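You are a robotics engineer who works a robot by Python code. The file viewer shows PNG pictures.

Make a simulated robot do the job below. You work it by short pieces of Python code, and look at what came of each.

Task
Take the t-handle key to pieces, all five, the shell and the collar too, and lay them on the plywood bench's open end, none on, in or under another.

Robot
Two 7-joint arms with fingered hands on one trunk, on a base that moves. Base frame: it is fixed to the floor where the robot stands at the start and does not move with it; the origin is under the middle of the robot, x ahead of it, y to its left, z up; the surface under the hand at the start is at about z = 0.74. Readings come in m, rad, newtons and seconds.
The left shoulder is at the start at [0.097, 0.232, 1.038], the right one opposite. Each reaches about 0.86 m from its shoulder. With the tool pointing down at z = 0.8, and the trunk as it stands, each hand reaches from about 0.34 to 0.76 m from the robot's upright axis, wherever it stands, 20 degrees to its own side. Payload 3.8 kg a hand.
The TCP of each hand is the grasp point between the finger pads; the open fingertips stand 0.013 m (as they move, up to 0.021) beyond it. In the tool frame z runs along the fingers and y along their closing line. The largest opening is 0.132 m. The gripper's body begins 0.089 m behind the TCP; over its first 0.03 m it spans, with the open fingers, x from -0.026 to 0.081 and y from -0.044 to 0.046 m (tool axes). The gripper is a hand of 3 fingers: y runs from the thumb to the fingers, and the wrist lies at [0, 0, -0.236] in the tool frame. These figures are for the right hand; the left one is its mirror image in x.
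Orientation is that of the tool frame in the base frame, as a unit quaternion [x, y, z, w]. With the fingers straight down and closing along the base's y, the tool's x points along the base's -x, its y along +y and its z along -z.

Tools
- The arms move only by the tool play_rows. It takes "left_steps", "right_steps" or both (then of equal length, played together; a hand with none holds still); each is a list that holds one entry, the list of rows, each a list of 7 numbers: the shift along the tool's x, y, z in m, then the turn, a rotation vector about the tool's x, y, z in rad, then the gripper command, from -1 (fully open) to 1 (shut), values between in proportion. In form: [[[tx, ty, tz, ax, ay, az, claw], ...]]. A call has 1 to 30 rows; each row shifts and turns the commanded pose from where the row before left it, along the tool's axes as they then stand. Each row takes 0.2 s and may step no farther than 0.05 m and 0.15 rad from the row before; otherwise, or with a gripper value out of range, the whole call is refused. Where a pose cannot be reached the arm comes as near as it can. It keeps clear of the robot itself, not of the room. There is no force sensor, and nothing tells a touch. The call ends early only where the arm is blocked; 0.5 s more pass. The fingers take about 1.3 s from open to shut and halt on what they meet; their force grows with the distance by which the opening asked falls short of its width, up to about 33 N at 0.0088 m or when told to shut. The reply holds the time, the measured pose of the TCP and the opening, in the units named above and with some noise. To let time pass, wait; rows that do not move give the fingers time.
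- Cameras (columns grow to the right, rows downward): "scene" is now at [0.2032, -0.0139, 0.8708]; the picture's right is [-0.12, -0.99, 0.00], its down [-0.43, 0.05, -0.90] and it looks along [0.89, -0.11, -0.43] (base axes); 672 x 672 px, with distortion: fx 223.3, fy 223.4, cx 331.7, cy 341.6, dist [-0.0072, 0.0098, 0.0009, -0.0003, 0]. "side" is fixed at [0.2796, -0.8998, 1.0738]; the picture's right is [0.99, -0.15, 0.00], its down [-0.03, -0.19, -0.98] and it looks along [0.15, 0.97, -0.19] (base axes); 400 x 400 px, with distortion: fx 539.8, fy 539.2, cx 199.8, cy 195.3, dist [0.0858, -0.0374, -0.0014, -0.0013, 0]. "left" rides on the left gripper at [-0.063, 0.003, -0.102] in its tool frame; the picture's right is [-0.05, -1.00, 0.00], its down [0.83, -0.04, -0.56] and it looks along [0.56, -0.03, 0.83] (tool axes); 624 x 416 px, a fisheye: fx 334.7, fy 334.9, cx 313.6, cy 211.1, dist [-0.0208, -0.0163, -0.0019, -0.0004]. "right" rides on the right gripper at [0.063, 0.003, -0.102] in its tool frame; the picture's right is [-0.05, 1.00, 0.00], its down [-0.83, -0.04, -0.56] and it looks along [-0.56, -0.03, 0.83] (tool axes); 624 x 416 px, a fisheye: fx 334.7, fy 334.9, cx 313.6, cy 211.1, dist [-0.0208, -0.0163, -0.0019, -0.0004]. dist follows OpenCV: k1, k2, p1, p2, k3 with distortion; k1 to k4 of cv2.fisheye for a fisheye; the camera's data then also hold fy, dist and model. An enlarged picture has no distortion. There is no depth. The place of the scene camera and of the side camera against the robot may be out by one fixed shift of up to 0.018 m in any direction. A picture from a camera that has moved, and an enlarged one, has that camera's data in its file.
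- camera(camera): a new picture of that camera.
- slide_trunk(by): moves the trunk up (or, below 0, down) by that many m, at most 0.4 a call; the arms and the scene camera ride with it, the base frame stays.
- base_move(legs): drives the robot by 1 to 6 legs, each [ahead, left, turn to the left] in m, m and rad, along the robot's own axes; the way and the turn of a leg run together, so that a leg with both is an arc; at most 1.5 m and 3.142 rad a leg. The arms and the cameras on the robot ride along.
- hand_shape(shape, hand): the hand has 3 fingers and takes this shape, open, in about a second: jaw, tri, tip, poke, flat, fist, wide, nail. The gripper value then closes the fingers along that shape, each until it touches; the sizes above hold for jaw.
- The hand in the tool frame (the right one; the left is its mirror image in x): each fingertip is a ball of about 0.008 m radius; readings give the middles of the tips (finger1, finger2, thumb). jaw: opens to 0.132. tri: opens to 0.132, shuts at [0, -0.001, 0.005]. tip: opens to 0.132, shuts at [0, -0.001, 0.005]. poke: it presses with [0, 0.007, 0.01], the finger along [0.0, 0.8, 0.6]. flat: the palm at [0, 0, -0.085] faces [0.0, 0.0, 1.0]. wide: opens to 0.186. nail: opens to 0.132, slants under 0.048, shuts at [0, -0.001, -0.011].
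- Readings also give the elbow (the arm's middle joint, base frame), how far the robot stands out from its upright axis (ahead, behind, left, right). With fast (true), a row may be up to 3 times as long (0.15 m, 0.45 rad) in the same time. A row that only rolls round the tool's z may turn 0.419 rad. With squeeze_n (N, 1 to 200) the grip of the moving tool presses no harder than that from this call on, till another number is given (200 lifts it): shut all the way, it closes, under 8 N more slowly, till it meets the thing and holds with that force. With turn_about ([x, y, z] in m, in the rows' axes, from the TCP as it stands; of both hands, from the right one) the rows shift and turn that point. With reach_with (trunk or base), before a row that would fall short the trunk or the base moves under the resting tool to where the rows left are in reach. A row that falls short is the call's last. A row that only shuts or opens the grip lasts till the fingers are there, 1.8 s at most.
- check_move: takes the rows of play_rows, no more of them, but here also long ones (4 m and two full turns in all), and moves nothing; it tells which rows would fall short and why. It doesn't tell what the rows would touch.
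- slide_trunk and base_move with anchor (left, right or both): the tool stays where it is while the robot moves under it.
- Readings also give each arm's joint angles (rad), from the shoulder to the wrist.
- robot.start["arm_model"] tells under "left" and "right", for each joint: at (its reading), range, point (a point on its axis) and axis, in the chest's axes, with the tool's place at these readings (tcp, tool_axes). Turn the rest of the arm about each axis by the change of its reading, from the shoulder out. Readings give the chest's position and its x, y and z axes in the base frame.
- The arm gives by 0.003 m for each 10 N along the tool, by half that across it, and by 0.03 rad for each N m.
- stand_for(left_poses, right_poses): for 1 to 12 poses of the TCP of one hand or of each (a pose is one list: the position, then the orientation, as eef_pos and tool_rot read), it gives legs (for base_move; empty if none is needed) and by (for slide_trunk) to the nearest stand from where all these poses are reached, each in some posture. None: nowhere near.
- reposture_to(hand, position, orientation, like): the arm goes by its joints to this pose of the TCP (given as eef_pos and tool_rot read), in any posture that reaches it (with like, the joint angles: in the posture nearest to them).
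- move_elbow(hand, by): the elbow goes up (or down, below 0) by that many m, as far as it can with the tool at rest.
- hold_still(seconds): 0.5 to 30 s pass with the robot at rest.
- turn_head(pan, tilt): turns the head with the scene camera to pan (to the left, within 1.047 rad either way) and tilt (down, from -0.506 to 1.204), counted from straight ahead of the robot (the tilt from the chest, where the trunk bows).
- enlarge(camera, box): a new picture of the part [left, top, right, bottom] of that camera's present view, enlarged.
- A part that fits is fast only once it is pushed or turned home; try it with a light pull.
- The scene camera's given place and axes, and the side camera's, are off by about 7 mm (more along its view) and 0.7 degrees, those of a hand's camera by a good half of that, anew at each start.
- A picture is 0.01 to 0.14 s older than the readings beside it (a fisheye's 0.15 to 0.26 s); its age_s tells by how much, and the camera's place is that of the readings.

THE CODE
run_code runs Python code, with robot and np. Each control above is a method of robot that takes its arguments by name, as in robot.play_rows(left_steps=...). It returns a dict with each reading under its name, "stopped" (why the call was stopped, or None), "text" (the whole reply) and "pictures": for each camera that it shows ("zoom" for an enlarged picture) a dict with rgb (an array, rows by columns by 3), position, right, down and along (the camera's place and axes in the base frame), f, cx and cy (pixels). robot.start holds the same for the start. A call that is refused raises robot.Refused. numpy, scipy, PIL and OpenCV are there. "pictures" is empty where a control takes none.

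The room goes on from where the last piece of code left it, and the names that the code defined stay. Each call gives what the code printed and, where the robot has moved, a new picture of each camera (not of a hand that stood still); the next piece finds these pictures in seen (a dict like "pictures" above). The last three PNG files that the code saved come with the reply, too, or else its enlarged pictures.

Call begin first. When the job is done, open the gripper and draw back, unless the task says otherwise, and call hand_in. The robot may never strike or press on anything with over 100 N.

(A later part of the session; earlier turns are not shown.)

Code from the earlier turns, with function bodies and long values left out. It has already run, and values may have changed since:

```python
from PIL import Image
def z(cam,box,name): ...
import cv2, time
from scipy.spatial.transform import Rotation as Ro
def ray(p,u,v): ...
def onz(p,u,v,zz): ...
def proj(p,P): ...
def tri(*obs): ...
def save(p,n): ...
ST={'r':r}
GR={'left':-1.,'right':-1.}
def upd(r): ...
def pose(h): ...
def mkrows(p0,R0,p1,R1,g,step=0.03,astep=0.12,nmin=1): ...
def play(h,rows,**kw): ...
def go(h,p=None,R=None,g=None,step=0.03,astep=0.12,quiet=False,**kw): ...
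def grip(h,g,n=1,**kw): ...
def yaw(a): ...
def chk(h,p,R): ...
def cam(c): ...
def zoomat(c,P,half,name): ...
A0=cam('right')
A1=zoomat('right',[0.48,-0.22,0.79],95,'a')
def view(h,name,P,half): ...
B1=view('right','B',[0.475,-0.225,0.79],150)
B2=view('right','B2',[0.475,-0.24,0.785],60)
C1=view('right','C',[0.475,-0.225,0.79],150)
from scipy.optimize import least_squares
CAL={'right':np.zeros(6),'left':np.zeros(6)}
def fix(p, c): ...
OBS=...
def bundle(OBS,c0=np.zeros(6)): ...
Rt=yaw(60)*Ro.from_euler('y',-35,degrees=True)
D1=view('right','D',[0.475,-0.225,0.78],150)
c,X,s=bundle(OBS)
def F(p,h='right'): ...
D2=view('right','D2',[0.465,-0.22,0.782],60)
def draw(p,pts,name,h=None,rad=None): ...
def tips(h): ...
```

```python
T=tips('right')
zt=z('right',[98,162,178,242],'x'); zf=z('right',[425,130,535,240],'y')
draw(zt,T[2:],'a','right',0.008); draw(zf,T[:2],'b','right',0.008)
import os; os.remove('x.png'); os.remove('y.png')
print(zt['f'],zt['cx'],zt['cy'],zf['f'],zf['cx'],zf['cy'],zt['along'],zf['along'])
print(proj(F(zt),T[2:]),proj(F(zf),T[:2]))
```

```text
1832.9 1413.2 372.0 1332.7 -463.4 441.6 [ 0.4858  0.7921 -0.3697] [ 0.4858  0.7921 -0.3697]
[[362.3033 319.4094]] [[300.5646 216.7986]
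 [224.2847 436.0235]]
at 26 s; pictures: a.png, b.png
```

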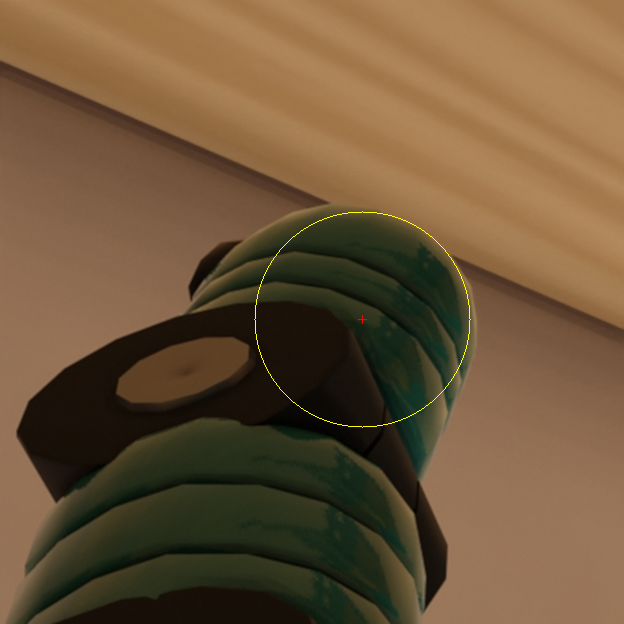

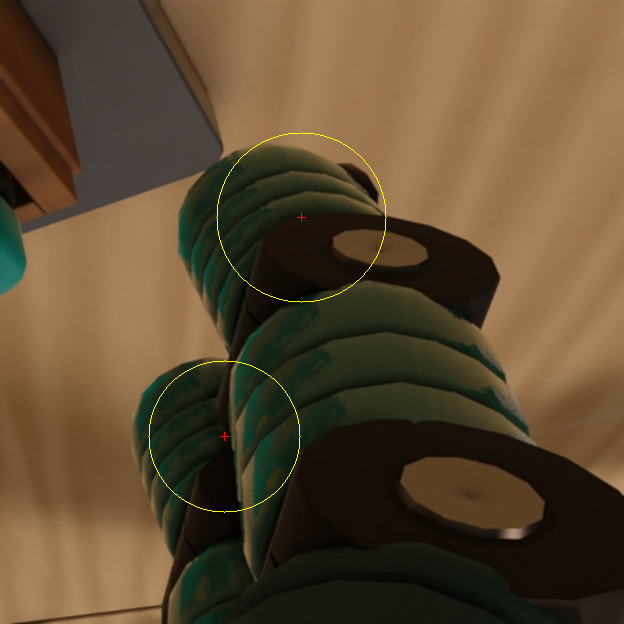

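```python
pp,RR=pose('right')
Tn=pp+RR.apply(np.array([[0.012,0.074,0.005],[-0.012,0.074,0.005],[0,-0.075,0.004]]))
KNOWN=[(zt,354,313,Tn[2]),(zf,277,232,Tn[0]),(zf,217,433,Tn[1])]
def bundle(OBS,KNOWN=[],sk=0.0007):
    X0=np.array([tri(*o)[0] for o in OBS.values()])
    def f(x):
        c=x[:6];X=x[6:].reshape(-1,3);res=[]
        for Xi,o in zip(X,OBS.values()):
            for p,u,v in o:
                oo,d=ray(fix(p,c),u,v); e=Xi-oo; res+=list((e-d*(d@e))/0.0006)
        for p,u,v,Xi in KNOWN:
            oo,d=ray(fix(p,c),u,v); e=Xi-oo; res+=list((e-d*(d@e))/sk)
        return np.r_[res,c[:3]/np.array([0.003,0.003,0.005]),c[3:]/0.006]
    s=least_squares(f,np.r_[np.zeros(6),X0.ravel()]); return s.x[:6],dict(zip(OBS,s.x[6:].reshape(-1,3))),s
c,X,s=bundle(OBS,KNOWN); print(c,X,s.cost); print(np.sqrt(np.diag(np.linalg.inv(s.jac.T@s.jac))))
for k,o in OBS.items(): print(k,tri(*[(fix(p,c),u,v) for p,u,v in o]))
CAL['right']=c
print(proj(F(zt),Tn[2:]),proj(F(zf),Tn[:2]))
def T2(*obs,h='right'): return tri(*[(F(p,h),u,v) for p,u,v in obs])
print('collar nose',T2((B2,350,216),(D2,124,277)))
print('neck top corner -x',T2((B2,497,490),(D2,357,446),(C1,224,338)))
print('block bottom c1',T2((B1,472,267),(D1,455,220)))
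```

```text
[ 0.0045  0.0015 -0.0091  0.0004 -0.0038 -0.0035] {'tip': array([ 0.4704, -0.3079,  0.7945]), 'side': array([ 0.5243, -0.1682,  0.7927]), 'c1': array([ 0.4047, -0.2255,  0.7816]), 'c2': array([ 0.5183, -0.2133,  0.7813])} 9.94209834021311
[0.0009 0.0007 0.0008 0.0035 0.004  0.0036 0.0005 0.0005 0.0008 0.0005 0.0005 0.0009 0.0004 0.0005 0.0008 0.0004 0.0004 0.0009]
tip (array([ 0.4704, -0.3079,  0.7945]), [0.0003, 0.0005, 0.0007, 0.0005])
side (array([ 0.5243, -0.1682,  0.7927]), [0.0004, 0.0006, 0.0007, 0.0005])
c1 (array([ 0.4047, -0.2255,  0.7816]), [0.0006, 0.0002, 0.0007, 0.0001])
c2 (array([ 0.5183, -0.2133,  0.7813]), [0.0002, 0.0002, 0.0005, 0.0002])
[[367.613 316.91 ]] [[280.7651 225.2331]
 [221.0872 436.5081]]
collar nose (array([ 0.4651, -0.2585,  0.7948]), [0.0002, 0.0002])
neck top corner -x (array([ 0.4503, -0.2243,  0.8058]), [0.0009, 0.0014, 0.0009])
block bottom c1 (array([ 0.405 , -0.2258,  0.7592]), [0.0, 0.0])
at 26 s; pictures: none, as the robot has not moved
```

```python
ang=6.13; U=np.array([np.cos(np.radians(ang)),np.sin(np.radians(ang)),0]); S=np.array([U[1],-U[0],0]); Z=np.array([0,0,1.])
go('right',[0.46,-0.26,0.88],yaw(90+ang))
for sh in ['jaw','tri','tip','nail']:
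    upd(robot.hand_shape(shape=sh,hand='right')); print(sh)
    for g in (0.3,0.67,1.0):
        grip('right',g)
        if g==0.67:
            zoomat('side',pose('right')[0]+[0,0,0.05],70,sh)
            zoomat('scene',pose('right')[0]+[0,0,0.05],70,sh+'2')
ims=[np.concatenate([np.array(Image.open(sh+'.png').resize((400,400))),np.array(Image.open(sh+'2.png').resize((400,400)))],0) for sh in ['jaw','tri','tip','nail']]
for sh in ['jaw','tri','tip','nail']: os.remove(sh+'.png');os.remove(sh+'2.png')
Image.fromarray(np.concatenate(ims,1)).save('shapes.png')
```

```text
right at [ 0.4606 -0.2591  0.8797] err [ 0.0006  0.0009 -0.0003] aerr 0.0058 w 0.1321
jaw
right width 0.0458 tips [[0.0122, 0.0301, 0.005], [-0.0123, 0.0299, 0.0046], [-0.0002, -0.0331, 0.0029]]
right width 0.02 tips [[0.0113, 0.0167, 0.0041], [-0.0126, 0.0171, 0.0047], [0.0005, -0.0189, 0.0047]]
right width 0.0001 tips [[0.0116, 0.0021, 0.0022], [-0.0124, 0.0023, 0.0032], [-0.0002, -0.0023, 0.0012]]
tri
right width 0.0454 tips [[0.0115, 0.031, 0.0057], [-0.0121, 0.0306, 0.0064], [-0.0004, -0.0314, 0.0037]]
right width 0.0198 tips [[0.0124, 0.0169, 0.0043], [-0.0122, 0.0167, 0.0057], [-0.0005, -0.0175, 0.004]]
right width 0.0001 tips [[0.0119, 0.0031, 0.0048], [-0.012, 0.0025, 0.0054], [-0.0002, -0.006, 0.0024]]
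tip
right width 0.044 tips [[0.0118, 0.0307, 0.0053], [-0.0118, 0.0302, 0.0052], [0.0005, -0.0312, 0.0043]]
right width 0.0203 tips [[0.0119, 0.0171, 0.0044], [-0.0121, 0.0165, 0.0046], [0.0006, -0.0173, 0.0031]]
right width 0.0 tips [[0.0125, 0.0049, 0.0039], [-0.0117, 0.0043, 0.0045], [0.0004, -0.0028, 0.0022]]
nail
right width 0.0478 tips [[0.0116, 0.0306, -0.0107], [-0.0123, 0.0314, -0.011], [0.0007, -0.032, -0.0116]]
right width 0.0207 tips [[0.0123, 0.0168, -0.0114], [-0.012, 0.0168, -0.0104], [0.0005, -0.0199, -0.0126]]
right width 0.0001 tips [[0.0122, 0.0007, -0.013], [-0.0124, 0.0008, -0.0125], [-0.0003, -0.0032, -0.015]]
at 51 s; pictures: scene, right, side, shapes.png
```

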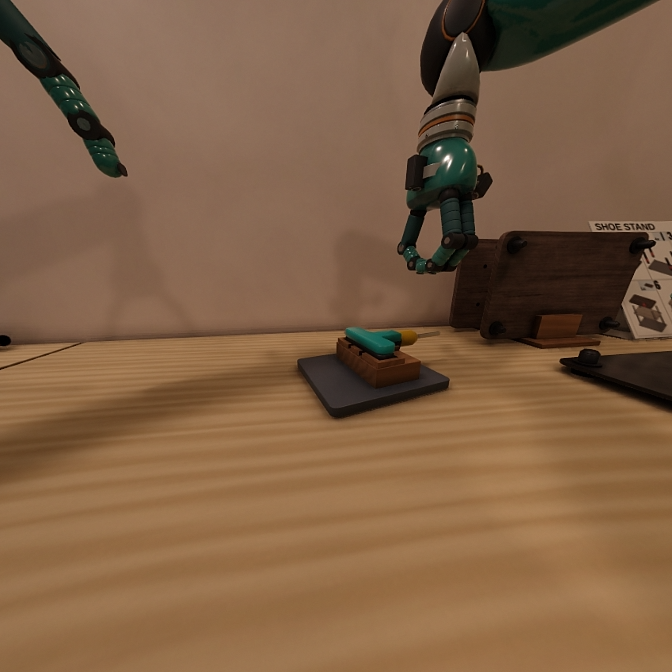

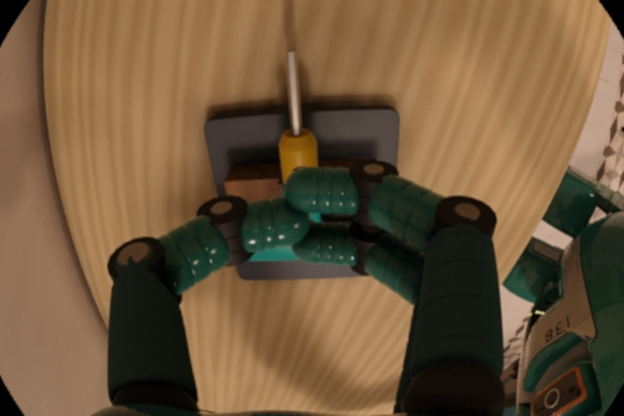

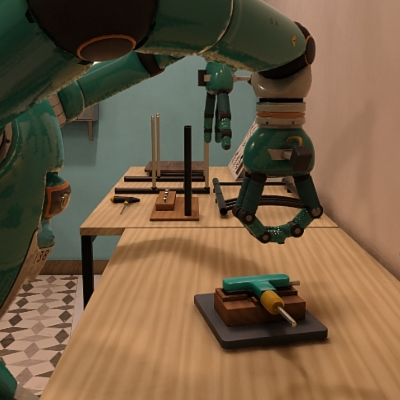

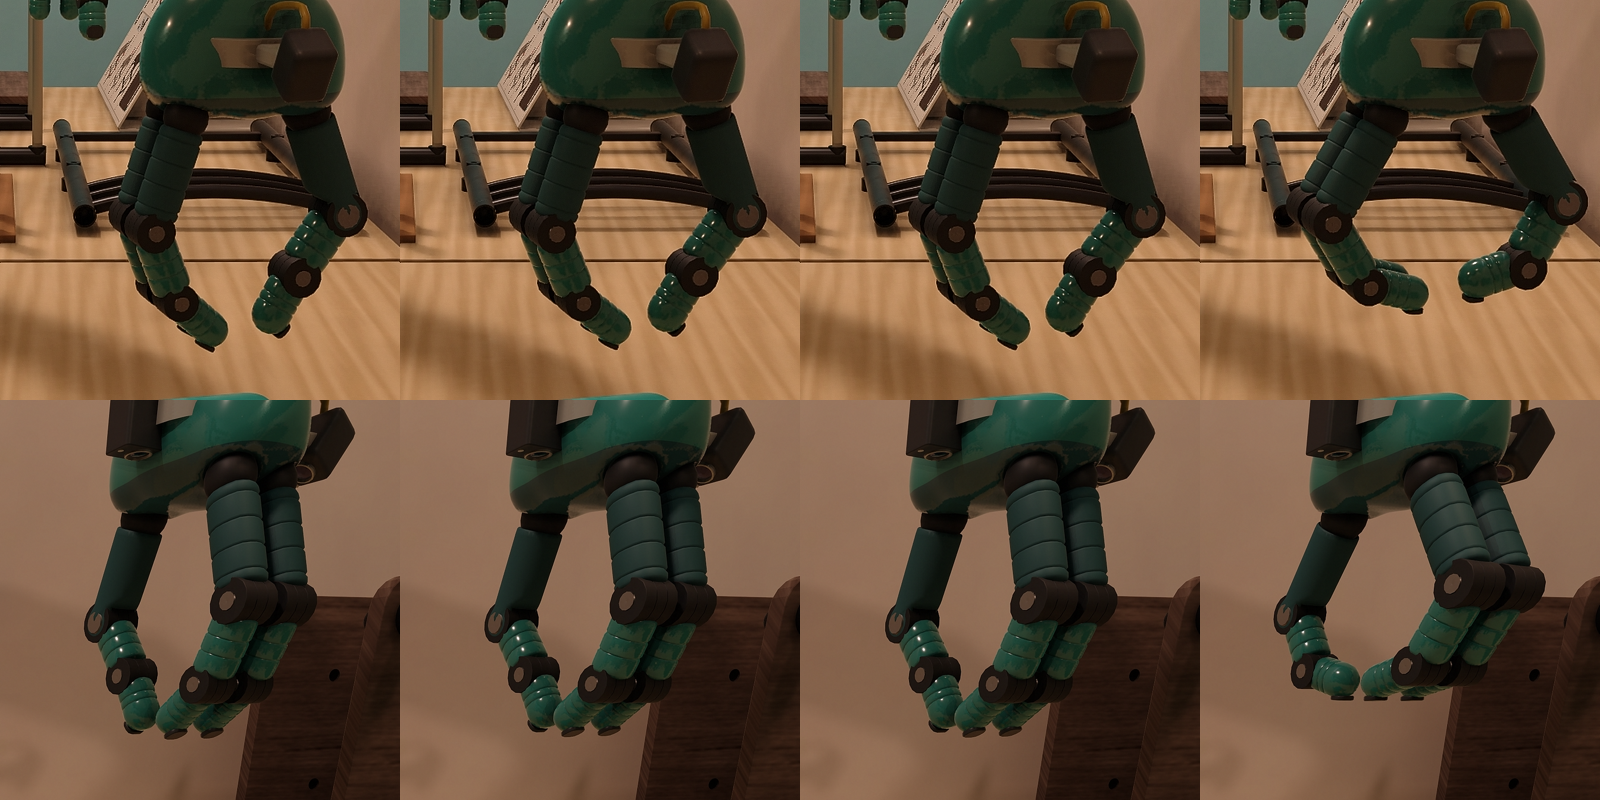

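```python
upd(robot.hand_shape(shape='jaw',hand='right')); GR['right']=-1
O=np.array([0.4651,-0.2585,0.7942])-S*0.035   # provisional origin at the neck's end
def K(P): d=np.array(P)-O; return np.array([d@U,d@S,P[2]])
def W(u,s,zz): p=O+u*U+s*S; p[2]=zz; return p
for n,(u,v) in dict(cl=(268,292),cr=(457,258),nl=(314,478),nr=(487,445)).items(): print(n,K(onz(F(B2),u,v,0.7945)))
for n,(u,v) in dict(l=(231,342),r=(291,333),l2=(240,380),r2=(297,374)).items(): print(n,K(onz(F(C1),u,v,0.7945)))
print('neck corner',K(np.array([0.4503,-0.2243,0.8058])))
for n,(u,v) in dict(hl=(78,215),hr=(387,190),back=(230,163),f1=(150,260),f2=(330,236),n1=(224,338),n2=(288,333)).items(): print(n,K(onz(F(C1),u,v,0.802)))
print(K(X['tip']),K(X['side']),K(X['c1']),K(X['c2']))
go('right',[0.45,-0.33,0.92],yaw(90+ang))
RL=yaw(90+ang)*Ro.from_euler('y',30,degrees=True); print(RL.as_matrix())
chk('left',W(0,-0.10,0.87),RL)
chk('left',W(0,-0.10,0.87),yaw(90+ang))
```

```text
cl [0.012  0.027  0.7945]
cr [-0.0117  0.027   0.7945]
nl [ 0.012  -0.0009  0.7945]
nr [-0.0114 -0.0002  0.7945]
l [-0.0116  0.0081  0.7945]
r [0.012  0.0072 0.7945]
l2 [-0.0116  0.027   0.7945]
r2 [0.0117 0.0272 0.7945]
neck corner [-0.0111 -0.0006  0.8058]
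hl [-0.0496 -0.0533  0.802 ]
hr [ 0.0499 -0.0472  0.802 ]
back [ 0.0025 -0.0628  0.802 ]
f1 [-0.0308 -0.0342  0.802 ]
f2 [ 0.0306 -0.0342  0.802 ]
n1 [-0.0123  0.0009  0.802 ]
n2 [0.0115 0.0021 0.802 ]
[-0.      0.0847  0.7945] [ 0.0685 -0.0484  0.7927] [-0.0565 -0.0043  0.7816] [ 0.0577 -0.0043  0.7813]
right at [ 0.4497 -0.3324  0.9201] err [-0.0003 -0.0024  0.0001] aerr 0.0044 w 0.1313
[[ 0.0925 -0.9943  0.0534]
 [-0.8611 -0.1068 -0.4971]
 [ 0.5     0.     -0.866 ]]
every row is in reach
left fingertips at the last pose, as now bent (base frame): [[0.378, -0.126, 0.862], [0.38, -0.147, 0.874], [0.527, -0.12, 0.869]]
every row is in reach
left fingertips at the last pose, as now bent (base frame): [[0.377, -0.122, 0.867], [0.38, -0.146, 0.867], [0.527, -0.118, 0.868]]
at 55 s; pictures: scene, right, side
```

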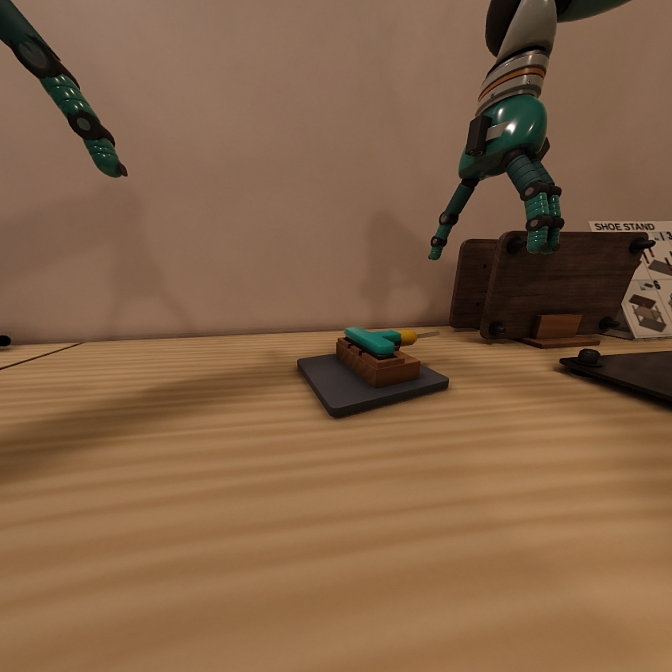

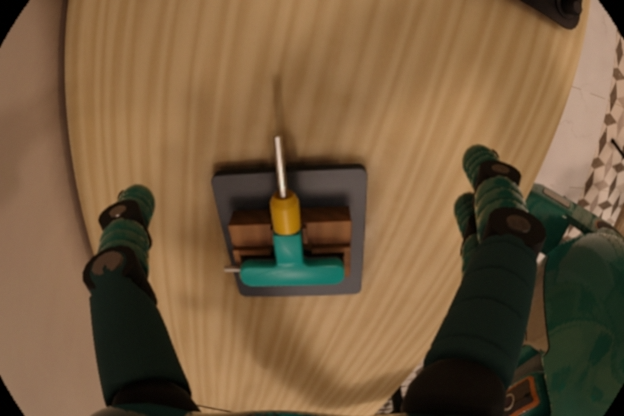

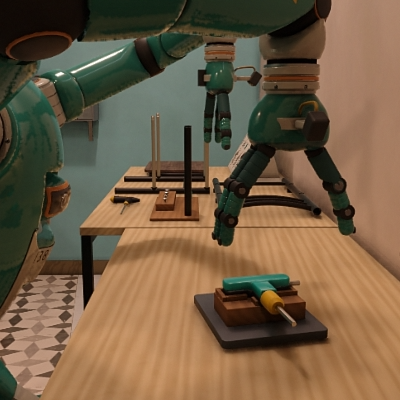

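```python
go('left',W(0,-0.10,0.90),yaw(90+ang))
L1=view('left','L1',W(0,0,0.79),150)
go('left',W(0,-0.10,0.86),RL)
L2=view('left','L2',W(0,0,0.79),150)
print(ST['r']['left_joint angles'])
```

```text
left at [ 0.4516 -0.1271  0.9016] err [ 0.0009 -0.0028  0.0016] aerr 0.0022 w 0.1322
left at [ 0.4514 -0.1232  0.8603] err [0.0007 0.0011 0.0003] aerr 0.01 w 0.1322
[2.293, 0.77, -1.531, 1.866, -1.414, 0.862, 1.7]
at 61 s; pictures: scene, left, side, L1.png, L2.png
```

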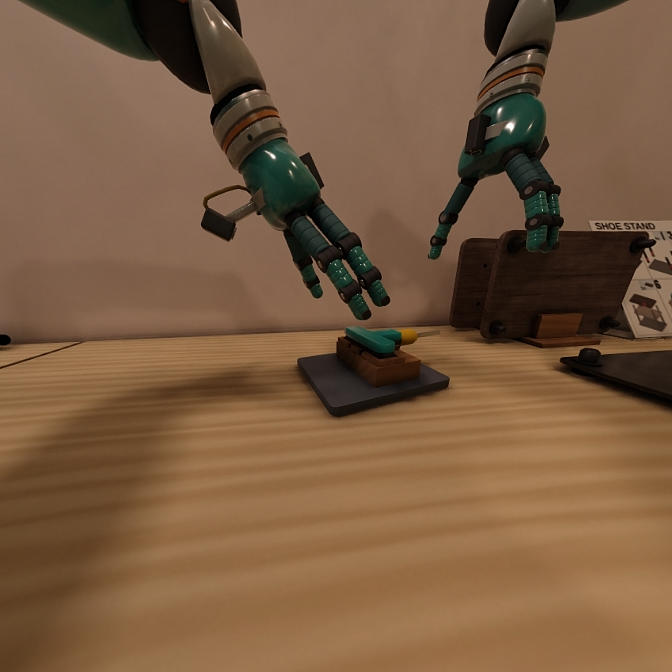

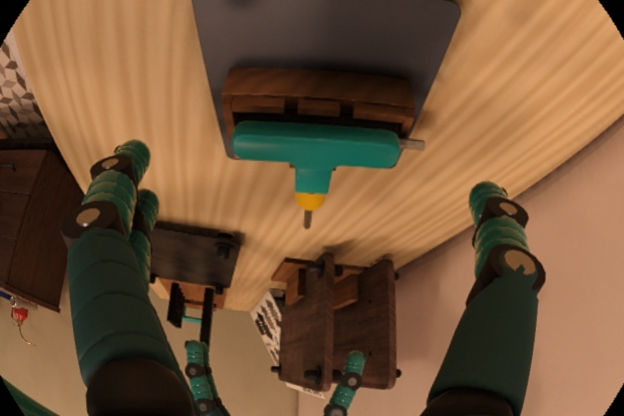

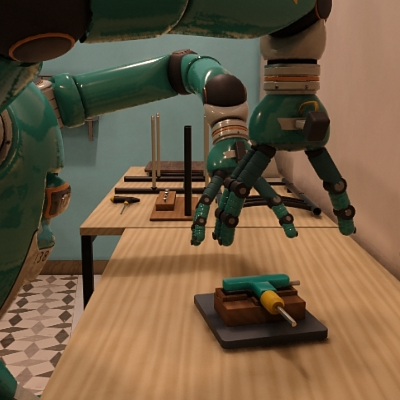

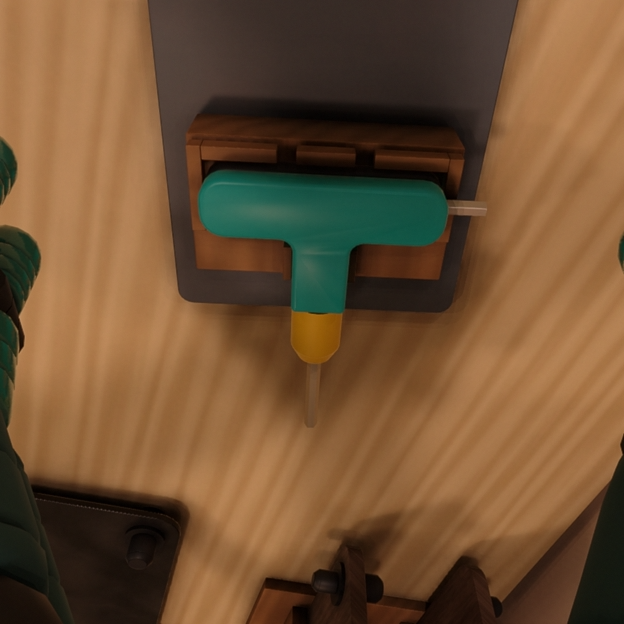

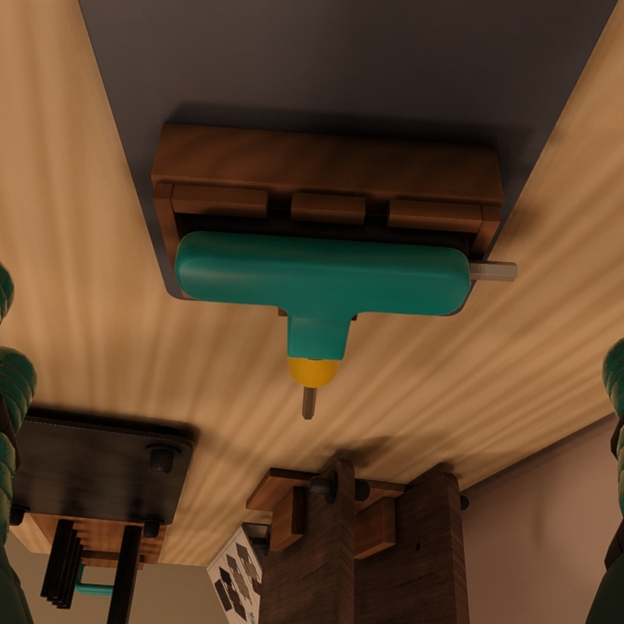

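```python
OL={'b1':[(L1,186,141),(L2,152,177)],'b2':[(L1,466,154),(L2,503,203)]}
KL=[(L1,310,425,X['tip']),(L1,486,209,X['side']),(L1,197,268,X['c1']),(L1,441,279,X['c2']),(L2,308,415,X['tip']),(L2,516,271,X['side'])]
cl,XL,s=bundle(OL,KL); print(cl,s.cost,{k:K(v) for k,v in XL.items()}); print(np.sqrt(np.diag(np.linalg.inv(s.jac.T@s.jac)))[:6])
CAL['left']=cl
for p,u,v,P in KL: print(proj(F(p,'left'),P),u,v)
draw(cam('left'),tips('left'),'tips','left',0.008)
print(K(onz(F(C1),59,154,0.7815)),K(onz(F(C1),399,94,0.7815)))
```

```text
[-0.0005  0.0028  0.0017 -0.0025  0.0013 -0.0043] 3.1111711165263207 {'b1': array([-0.0573, -0.0656,  0.7774]), 'b2': array([ 0.0587, -0.0674,  0.7807])}
[0.0013 0.0013 0.0012 0.0045 0.0046 0.0039]
[[310.5318 425.0092]] 310 425
[[487.1438 209.4447]] 486 209
[[196.7711 269.5343]] 197 268
[[440.0276 279.9297]] 441 279
[[308.1628 413.6796]] 308 415
[[515.1032 269.8546]] 516 271
[-0.0574 -0.0682  0.7815] [ 0.0579 -0.0708  0.7815]
at 61 s; pictures: tips.png
```

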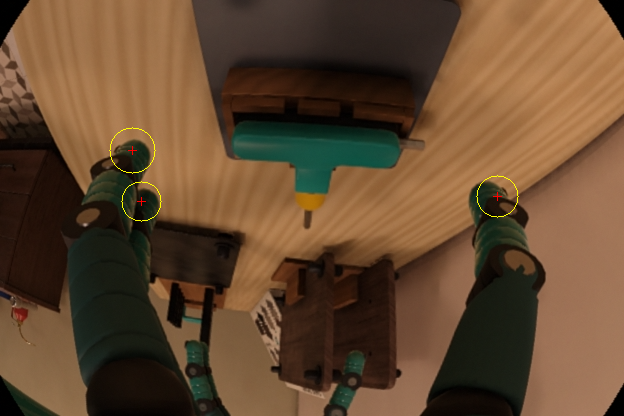

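```python
grip('left',0.3)
tl=np.array(ST['r']['left_fingertips']); print(tl)
best=None
for a in np.arange(-12,12,0.1):
    R=RL*Ro.from_euler('x',a,degrees=True); t=R.apply(tl); d=abs(min(t[0,2],t[1,2])-t[2,2])
    if best is None or d<best[0]: best=(d,a,R,t)
RLp=best[2]; t=best[3]; print(best[1],t)
lo=0 if t[0,2]<t[1,2] else 1
mid=(t[lo]+t[2])/2
PLp=W(0,-0.048,0.806+0.008)-mid
print(PLp)
go('left',PLp+[0,0,0.03],RLp)
go('left',PLp+[0,0,0.006],RLp,step=0.01)
print([K(p) for p in tips('left')])
zoomat('scene',W(0,-0.03,0.80),50,'a')
zoomat('side',W(0,-0.03,0.80),60,'b')
```

```text
left width 0.0456 tips [[-0.0123, 0.029, 0.005], [0.0123, 0.0292, 0.0054], [-0.0001, -0.032, 0.0039]]
[[-0.0123  0.029   0.005 ]
 [ 0.0123  0.0292  0.0054]
 [-0.0001 -0.032   0.0039]]
-7.700000000000015 [[-0.0303  0.0069 -0.0071]
 [-0.0283 -0.0145  0.0049]
 [ 0.0314 -0.0006 -0.0071]]
[ 0.4557 -0.1791  0.8211]
left at [ 0.4539 -0.178   0.8508] err [-0.0018  0.0011 -0.0003] aerr 0.0056 w 0.0466
left at [ 0.4571 -0.1809  0.825 ] err [ 0.0014 -0.0018 -0.0021] aerr 0.0081 w 0.0466
[array([-0.0316, -0.0528,  0.8183]), array([-0.0312, -0.0327,  0.8307]), array([ 0.0315, -0.0391,  0.818 ])]
at 65 s; pictures: scene, left, side, a.png, b.png
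```

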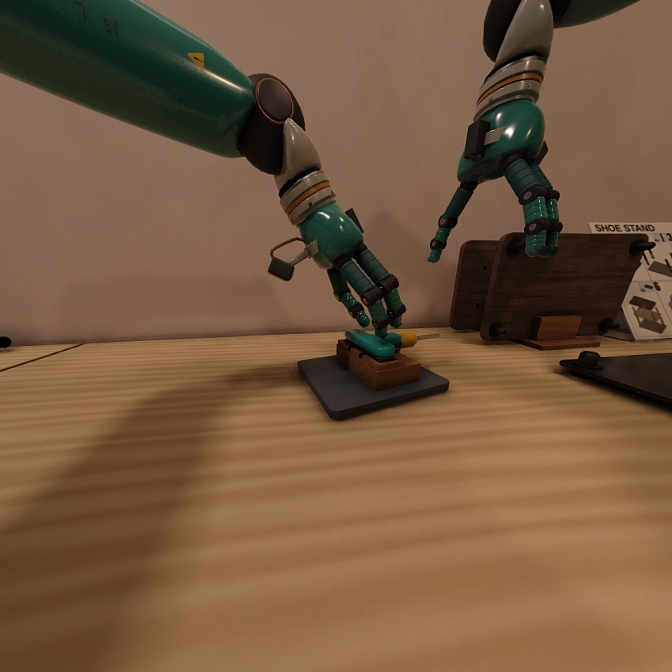

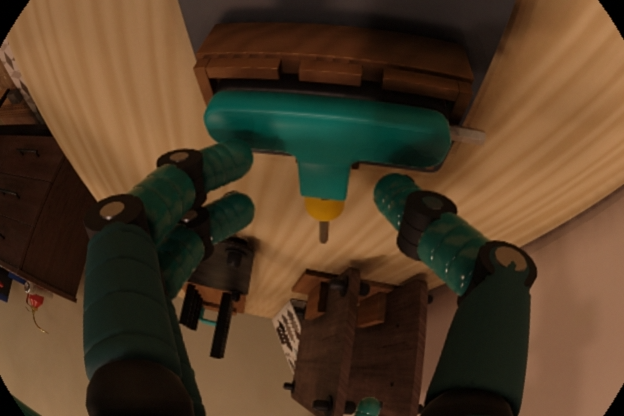

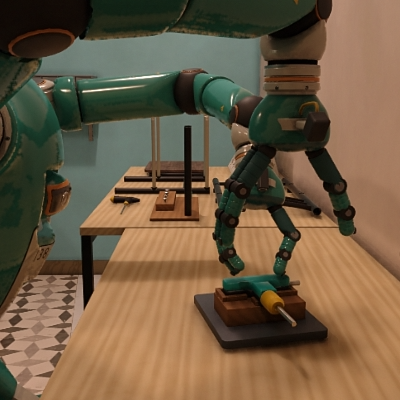

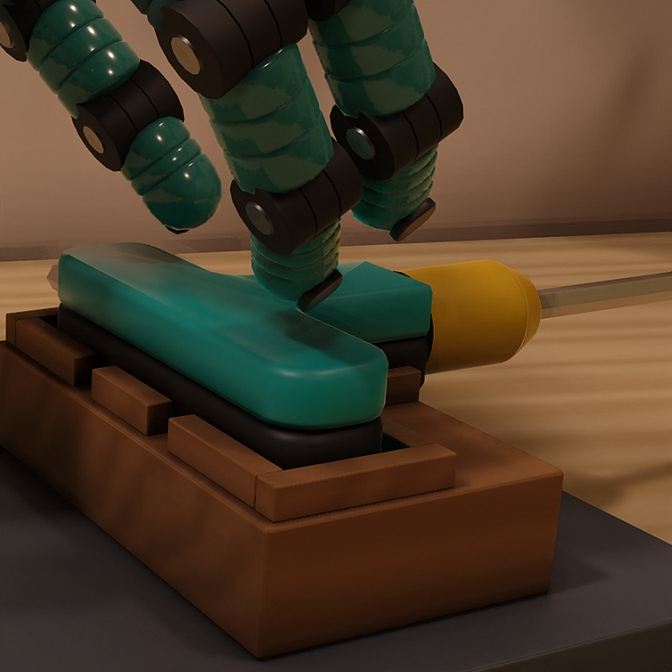

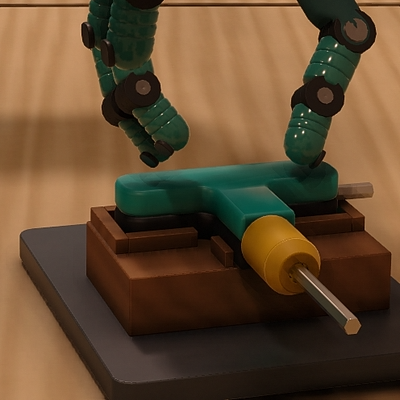

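```python
def settle(): return upd(robot.hold_still(seconds=0.5))
def goto(h,p,R,tol=0.0007,it=3,**kw):
    p=np.array(p,float)
    for i in range(it):
        go(h,p,R,quiet=True,**kw); settle()
        p2,R2=pose(h)
        if np.linalg.norm(p2-p)<tol and (R2.inv()*R).magnitude()<0.008: break
    print(h,'at',p2,'err',p2-p,'aerr',round((R2.inv()*R).magnitude(),4),'w',ST['r'][h+'_gripper_width'],'it',i)
def rel(h,d,n=1,g=None,**kw):
    p0,R0=pose(h); t=R0.inv().apply(np.array(d,float)/n)
    r=play(h,[[*map(float,t),0,0,0,float(GR[h] if g is None else g)]]*n,**kw); return r
def rep(h): 
    print(h,'tcp(K)',K(pose(h)[0]),'w',ST['r'][h+'_gripper_width'],'tips(K)',np.array([K(p) for p in tips(h)]).round(4).tolist())
RLp=Ro.from_euler('z',9,degrees=True)*RLp
t=RLp.apply(tl); PLp=W(0,-0.048,0.814)-(t[0]+t[2])/2
goto('left',PLp+[0,0,0.005],RLp)
RR=yaw(90+ang)
grip('right',0.3)
PR=W(-0.001,0.0165,0.7987)
go('right',PR+[0,0,0.05],RR)
goto('right',PR+[0,0,0.025],RR)
rep('left');rep('right')
zoomat('scene',W(0,0,0.80),60,'a')
zoomat('right',W(0,0.01,0.80),120,'b')
```

```text
left at [ 0.456  -0.1795  0.8267] err [-0.0002 -0.0003  0.0006] aerr 0.0074 w 0.0466 it 2
right width 0.0435 tips [[0.0119, 0.0302, 0.0056], [-0.0122, 0.0294, 0.0053], [-0.0001, -0.0313, 0.0042]]
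right at [ 0.4604 -0.2416  0.8477] err [-0.0017 -0.0014 -0.001 ] aerr 0.0052 w 0.0454
right at [ 0.4615 -0.2402  0.8264] err [-0.0006  0.      0.0027] aerr 0.0052 w 0.0455 it 2
left tcp(K) [-0.0006 -0.0445  0.8266] w 0.0466 tips(K) [[-0.0337, -0.0495, 0.8202], [-0.0302, -0.0295, 0.8324], [0.0308, -0.0454, 0.8193]]
right tcp(K) [-0.0016  0.0164  0.8264] w 0.0455 tips(K) [[-0.0331, 0.0286, 0.8218], [-0.0325, 0.0046, 0.8211], [0.03, 0.0163, 0.8224]]
at 75 s; pictures: scene, right, left, side, a.png, b.png
```

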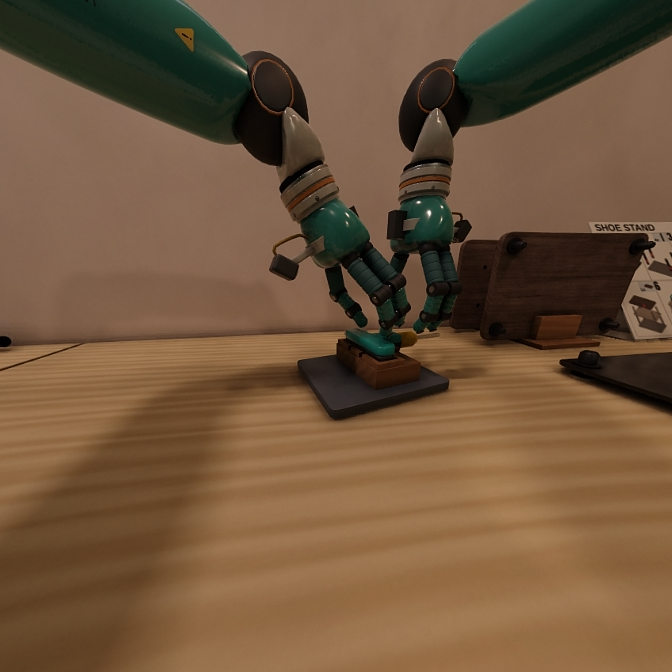

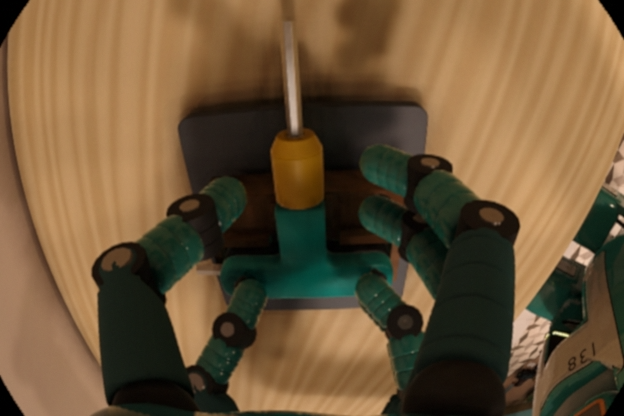

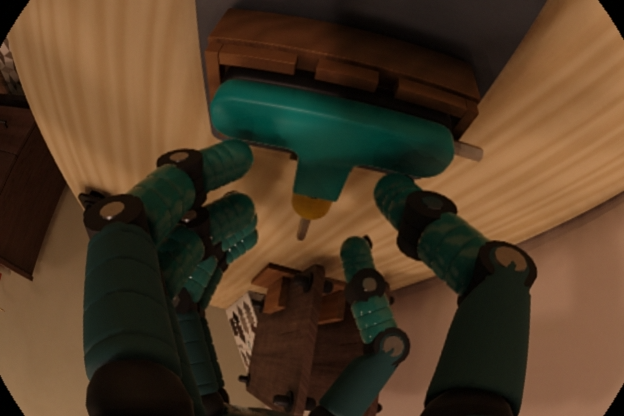

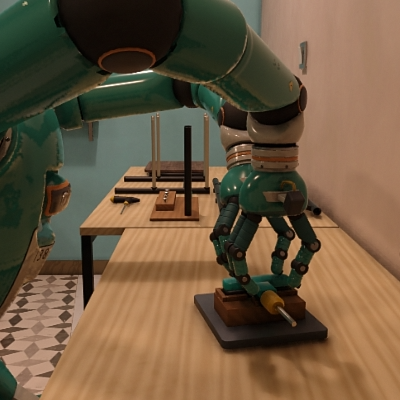

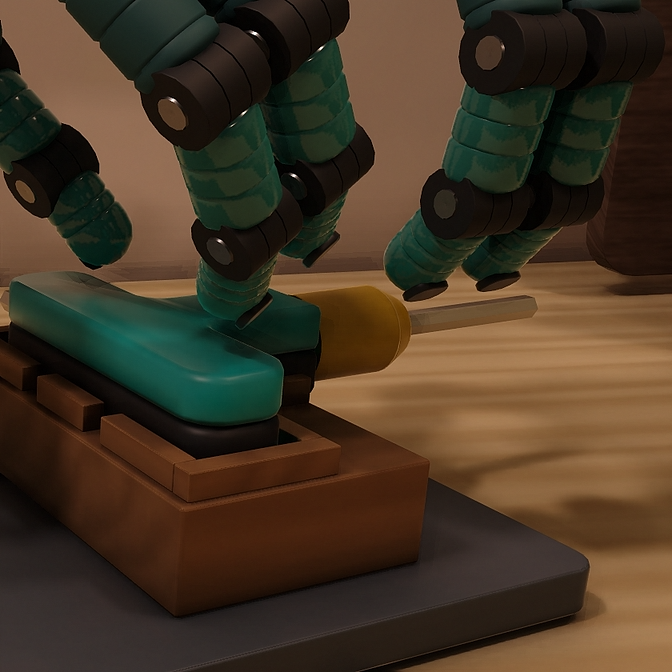

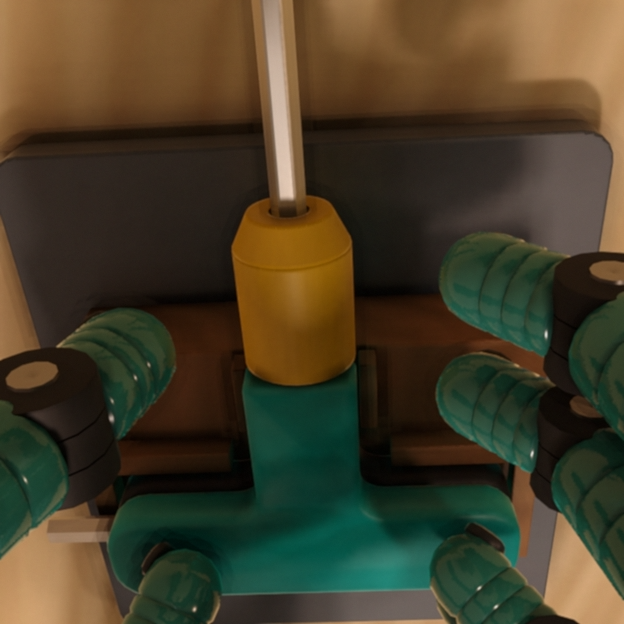

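```python
rel('right',PR-pose('right')[0],n=4); settle(); rep('right')
for i in range(3):
    rel('left',[0,0,-0.0025]); settle(); rep('left')
rep('right')
zoomat('scene',W(0,0,0.80),60,'a')
zoomat('right',W(0,0.01,0.80),120,'b')
zoomat('side',W(0,0.01,0.80),55,'c')
```

```text
right tcp(K) [-0.0002  0.0182  0.797 ] w 0.0455 tips(K) [[-0.0317, 0.0304, 0.7924], [-0.031, 0.0064, 0.7917], [0.0314, 0.0181, 0.793]]
left tcp(K) [-0.0002 -0.0439  0.8239] w 0.0466 tips(K) [[-0.0333, -0.0489, 0.8175], [-0.0298, -0.0289, 0.8297], [0.0312, -0.0448, 0.8166]]
left tcp(K) [-0.0013 -0.0447  0.823 ] w 0.0465 tips(K) [[-0.0344, -0.0498, 0.8165], [-0.031, -0.0297, 0.8287], [0.0301, -0.0455, 0.8158]]
left tcp(K) [-0.0014 -0.0446  0.8227] w 0.0466 tips(K) [[-0.0345, -0.0495, 0.816], [-0.0311, -0.0296, 0.8284], [0.03, -0.0455, 0.8156]]
right tcp(K) [-0.0004  0.0181  0.7972] w 0.0455 tips(K) [[-0.0318, 0.0303, 0.7926], [-0.0312, 0.0063, 0.7919], [0.0312, 0.018, 0.7932]]
at 81 s; pictures: scene, right, left, side, a.png, b.png, c.png
```

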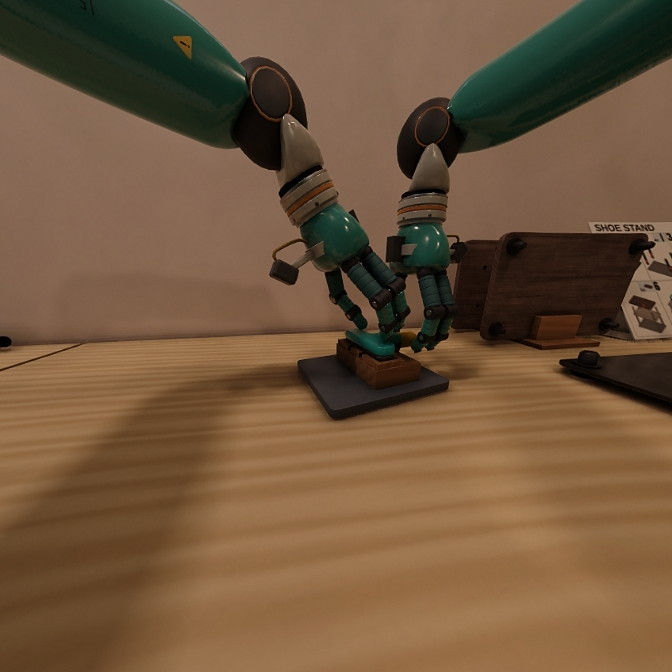

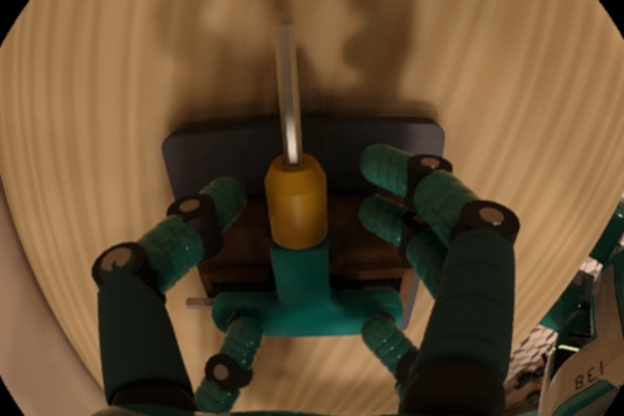

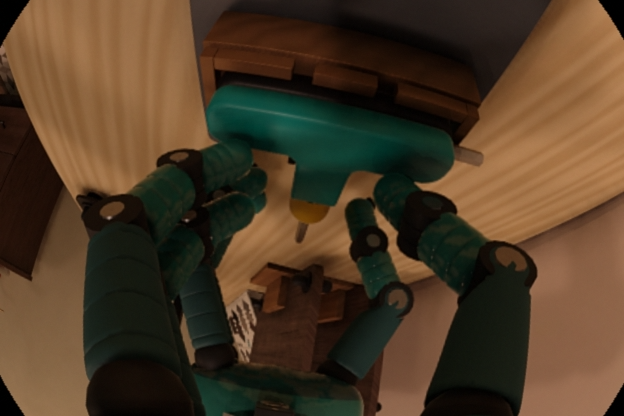

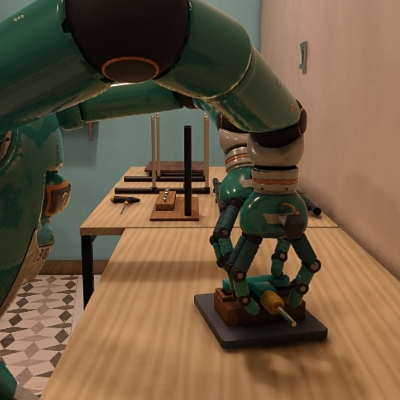

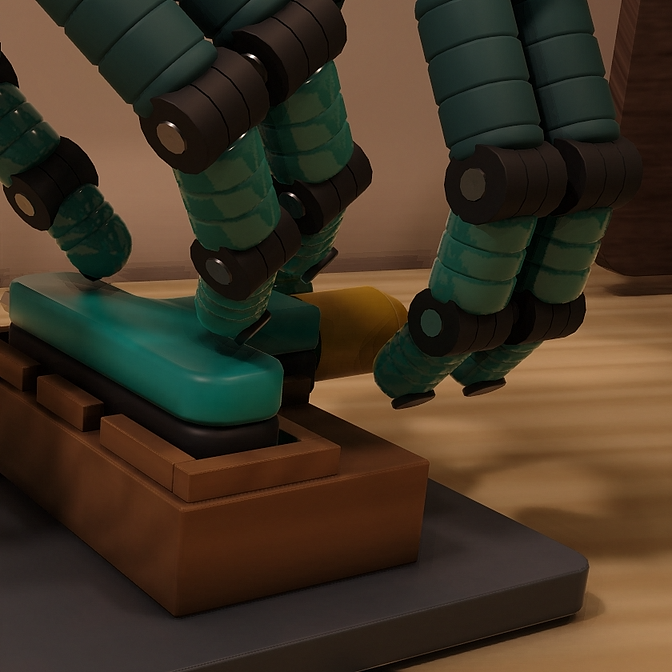

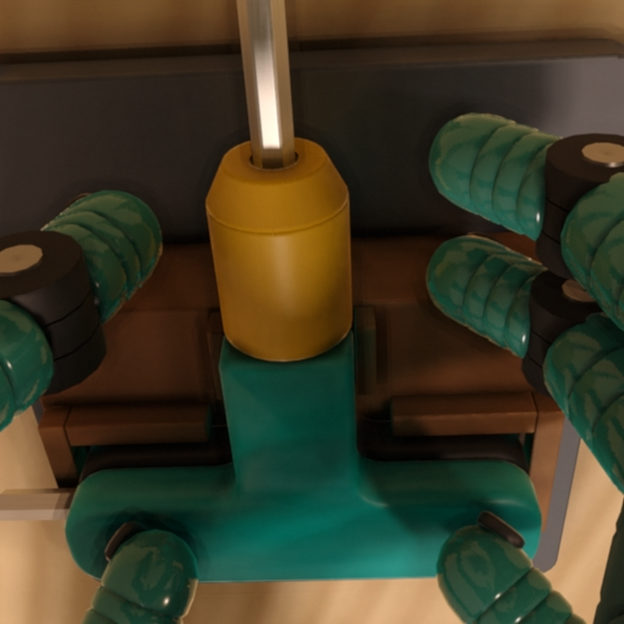

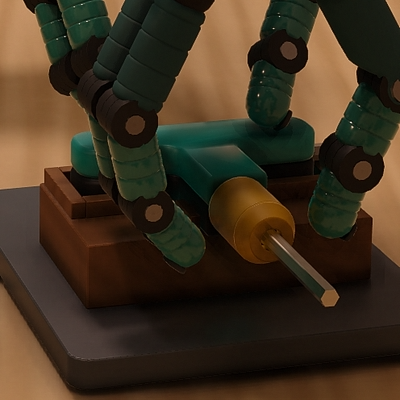

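```python
p=zoomat('right',W(0,0.01,0.80),120,'b')
print('nose',K(onz(F(p),272,156,0.7945)),'l',K(onz(F(p),207,205,0.7945)),'r',K(onz(F(p),350,197,0.7945)))
draw(p,list(tips('right')),'a','right',0.008)
print(proj(F(p),np.array([W(0,0.035,0.7945),W(0.0118,0.027,0.7945),W(-0.0118,0.027,0.7945)])))
print(ST['r']['robot x, y, heading'], ST['r']['chest position'])
```

```text
nose [0.0018 0.0333 0.7945] l [0.0132 0.0249 0.7945] r [-0.0104  0.0254  0.7945]
[[282.2878 145.6821]
 [214.1051 193.5006]
 [358.0804 188.0566]]
[-0.0015, -0.0028, -0.001] [0.0503, -0.0001, 1.0294]
at 81 s; pictures: b.png, a.png
```

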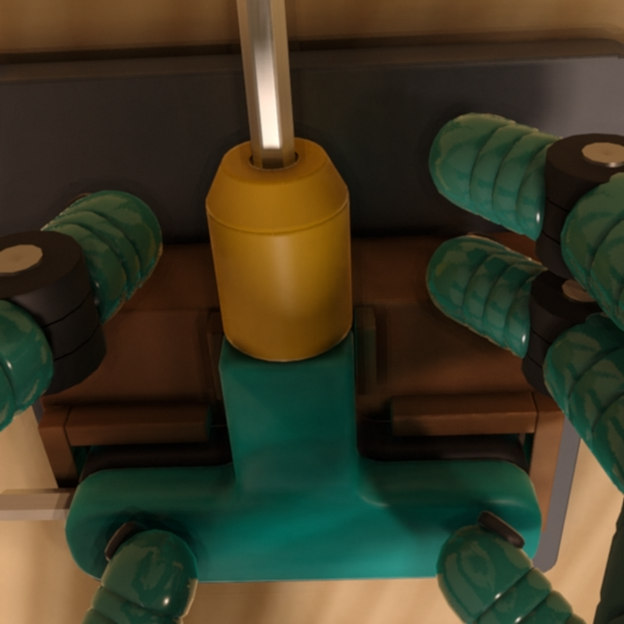

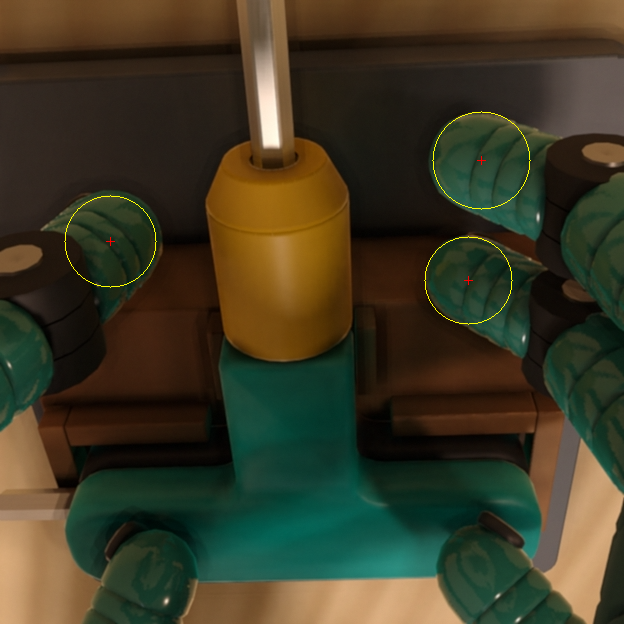

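```python
rel('right',0.0010*U-0.003*S+0.0017*Z); settle(); rep('right')
grip('right',0.55)
grip('right',1.0,squeeze_n=20); settle(); rep('right')
zoomat('right',W(0,0.01,0.80),120,'a')
for i in range(3):
    rel('right',0.002*S); rep('right')
settle(); rep('right'); rep('left')
zoomat('right',W(0,0.01,0.80),120,'b')
zoomat('scene',W(0,0,0.80),60,'c')
```

```text
right tcp(K) [0.0019 0.0144 0.7992] w 0.0455 tips(K) [[-0.0295, 0.0266, 0.7946], [-0.0289, 0.0026, 0.7939], [0.0335, 0.0143, 0.7952]]
right width 0.0286 tips [[0.0119, 0.0215, 0.0039], [-0.012, 0.0209, 0.0039], [-0.0003, -0.0214, 0.0036]]
right width 0.0191 tips [[0.0121, 0.0169, 0.0052], [-0.0122, 0.0173, 0.0052], [-0.0003, -0.0178, 0.0044]]
right tcp(K) [0.0022 0.0145 0.7994] w 0.0189 tips(K) [[-0.0146, 0.0267, 0.7941], [-0.0151, 0.0024, 0.7941], [0.02, 0.0141, 0.7951]]
right tcp(K) [0.0021 0.0147 0.7993] w 0.0189 tips(K) [[-0.0147, 0.0269, 0.794], [-0.0153, 0.0026, 0.794], [0.0199, 0.0143, 0.795]]
right tcp(K) [0.0014 0.0149 0.7998] w 0.0188 tips(K) [[-0.0142, 0.0267, 0.7952], [-0.016, 0.0028, 0.7945], [0.0192, 0.0146, 0.7955]]
right tcp(K) [0.0007 0.0195 0.8014] w 0.0184 tips(K) [[-0.0149, 0.0312, 0.7968], [-0.0153, 0.0072, 0.7966], [0.0185, 0.0191, 0.7971]]
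right tcp(K) [0.0007 0.0196 0.8014] w 0.0184 tips(K) [[-0.0149, 0.0313, 0.7968], [-0.0153, 0.0073, 0.7966], [0.0185, 0.0192, 0.7971]]
left tcp(K) [-0.0015 -0.0443  0.8231] w 0.0461 tips(K) [[-0.0346, -0.0492, 0.8163], [-0.0312, -0.0293, 0.8288], [0.0299, -0.0452, 0.8161]]
at 86 s; pictures: scene, right, side, a.png, b.png, c.png
```

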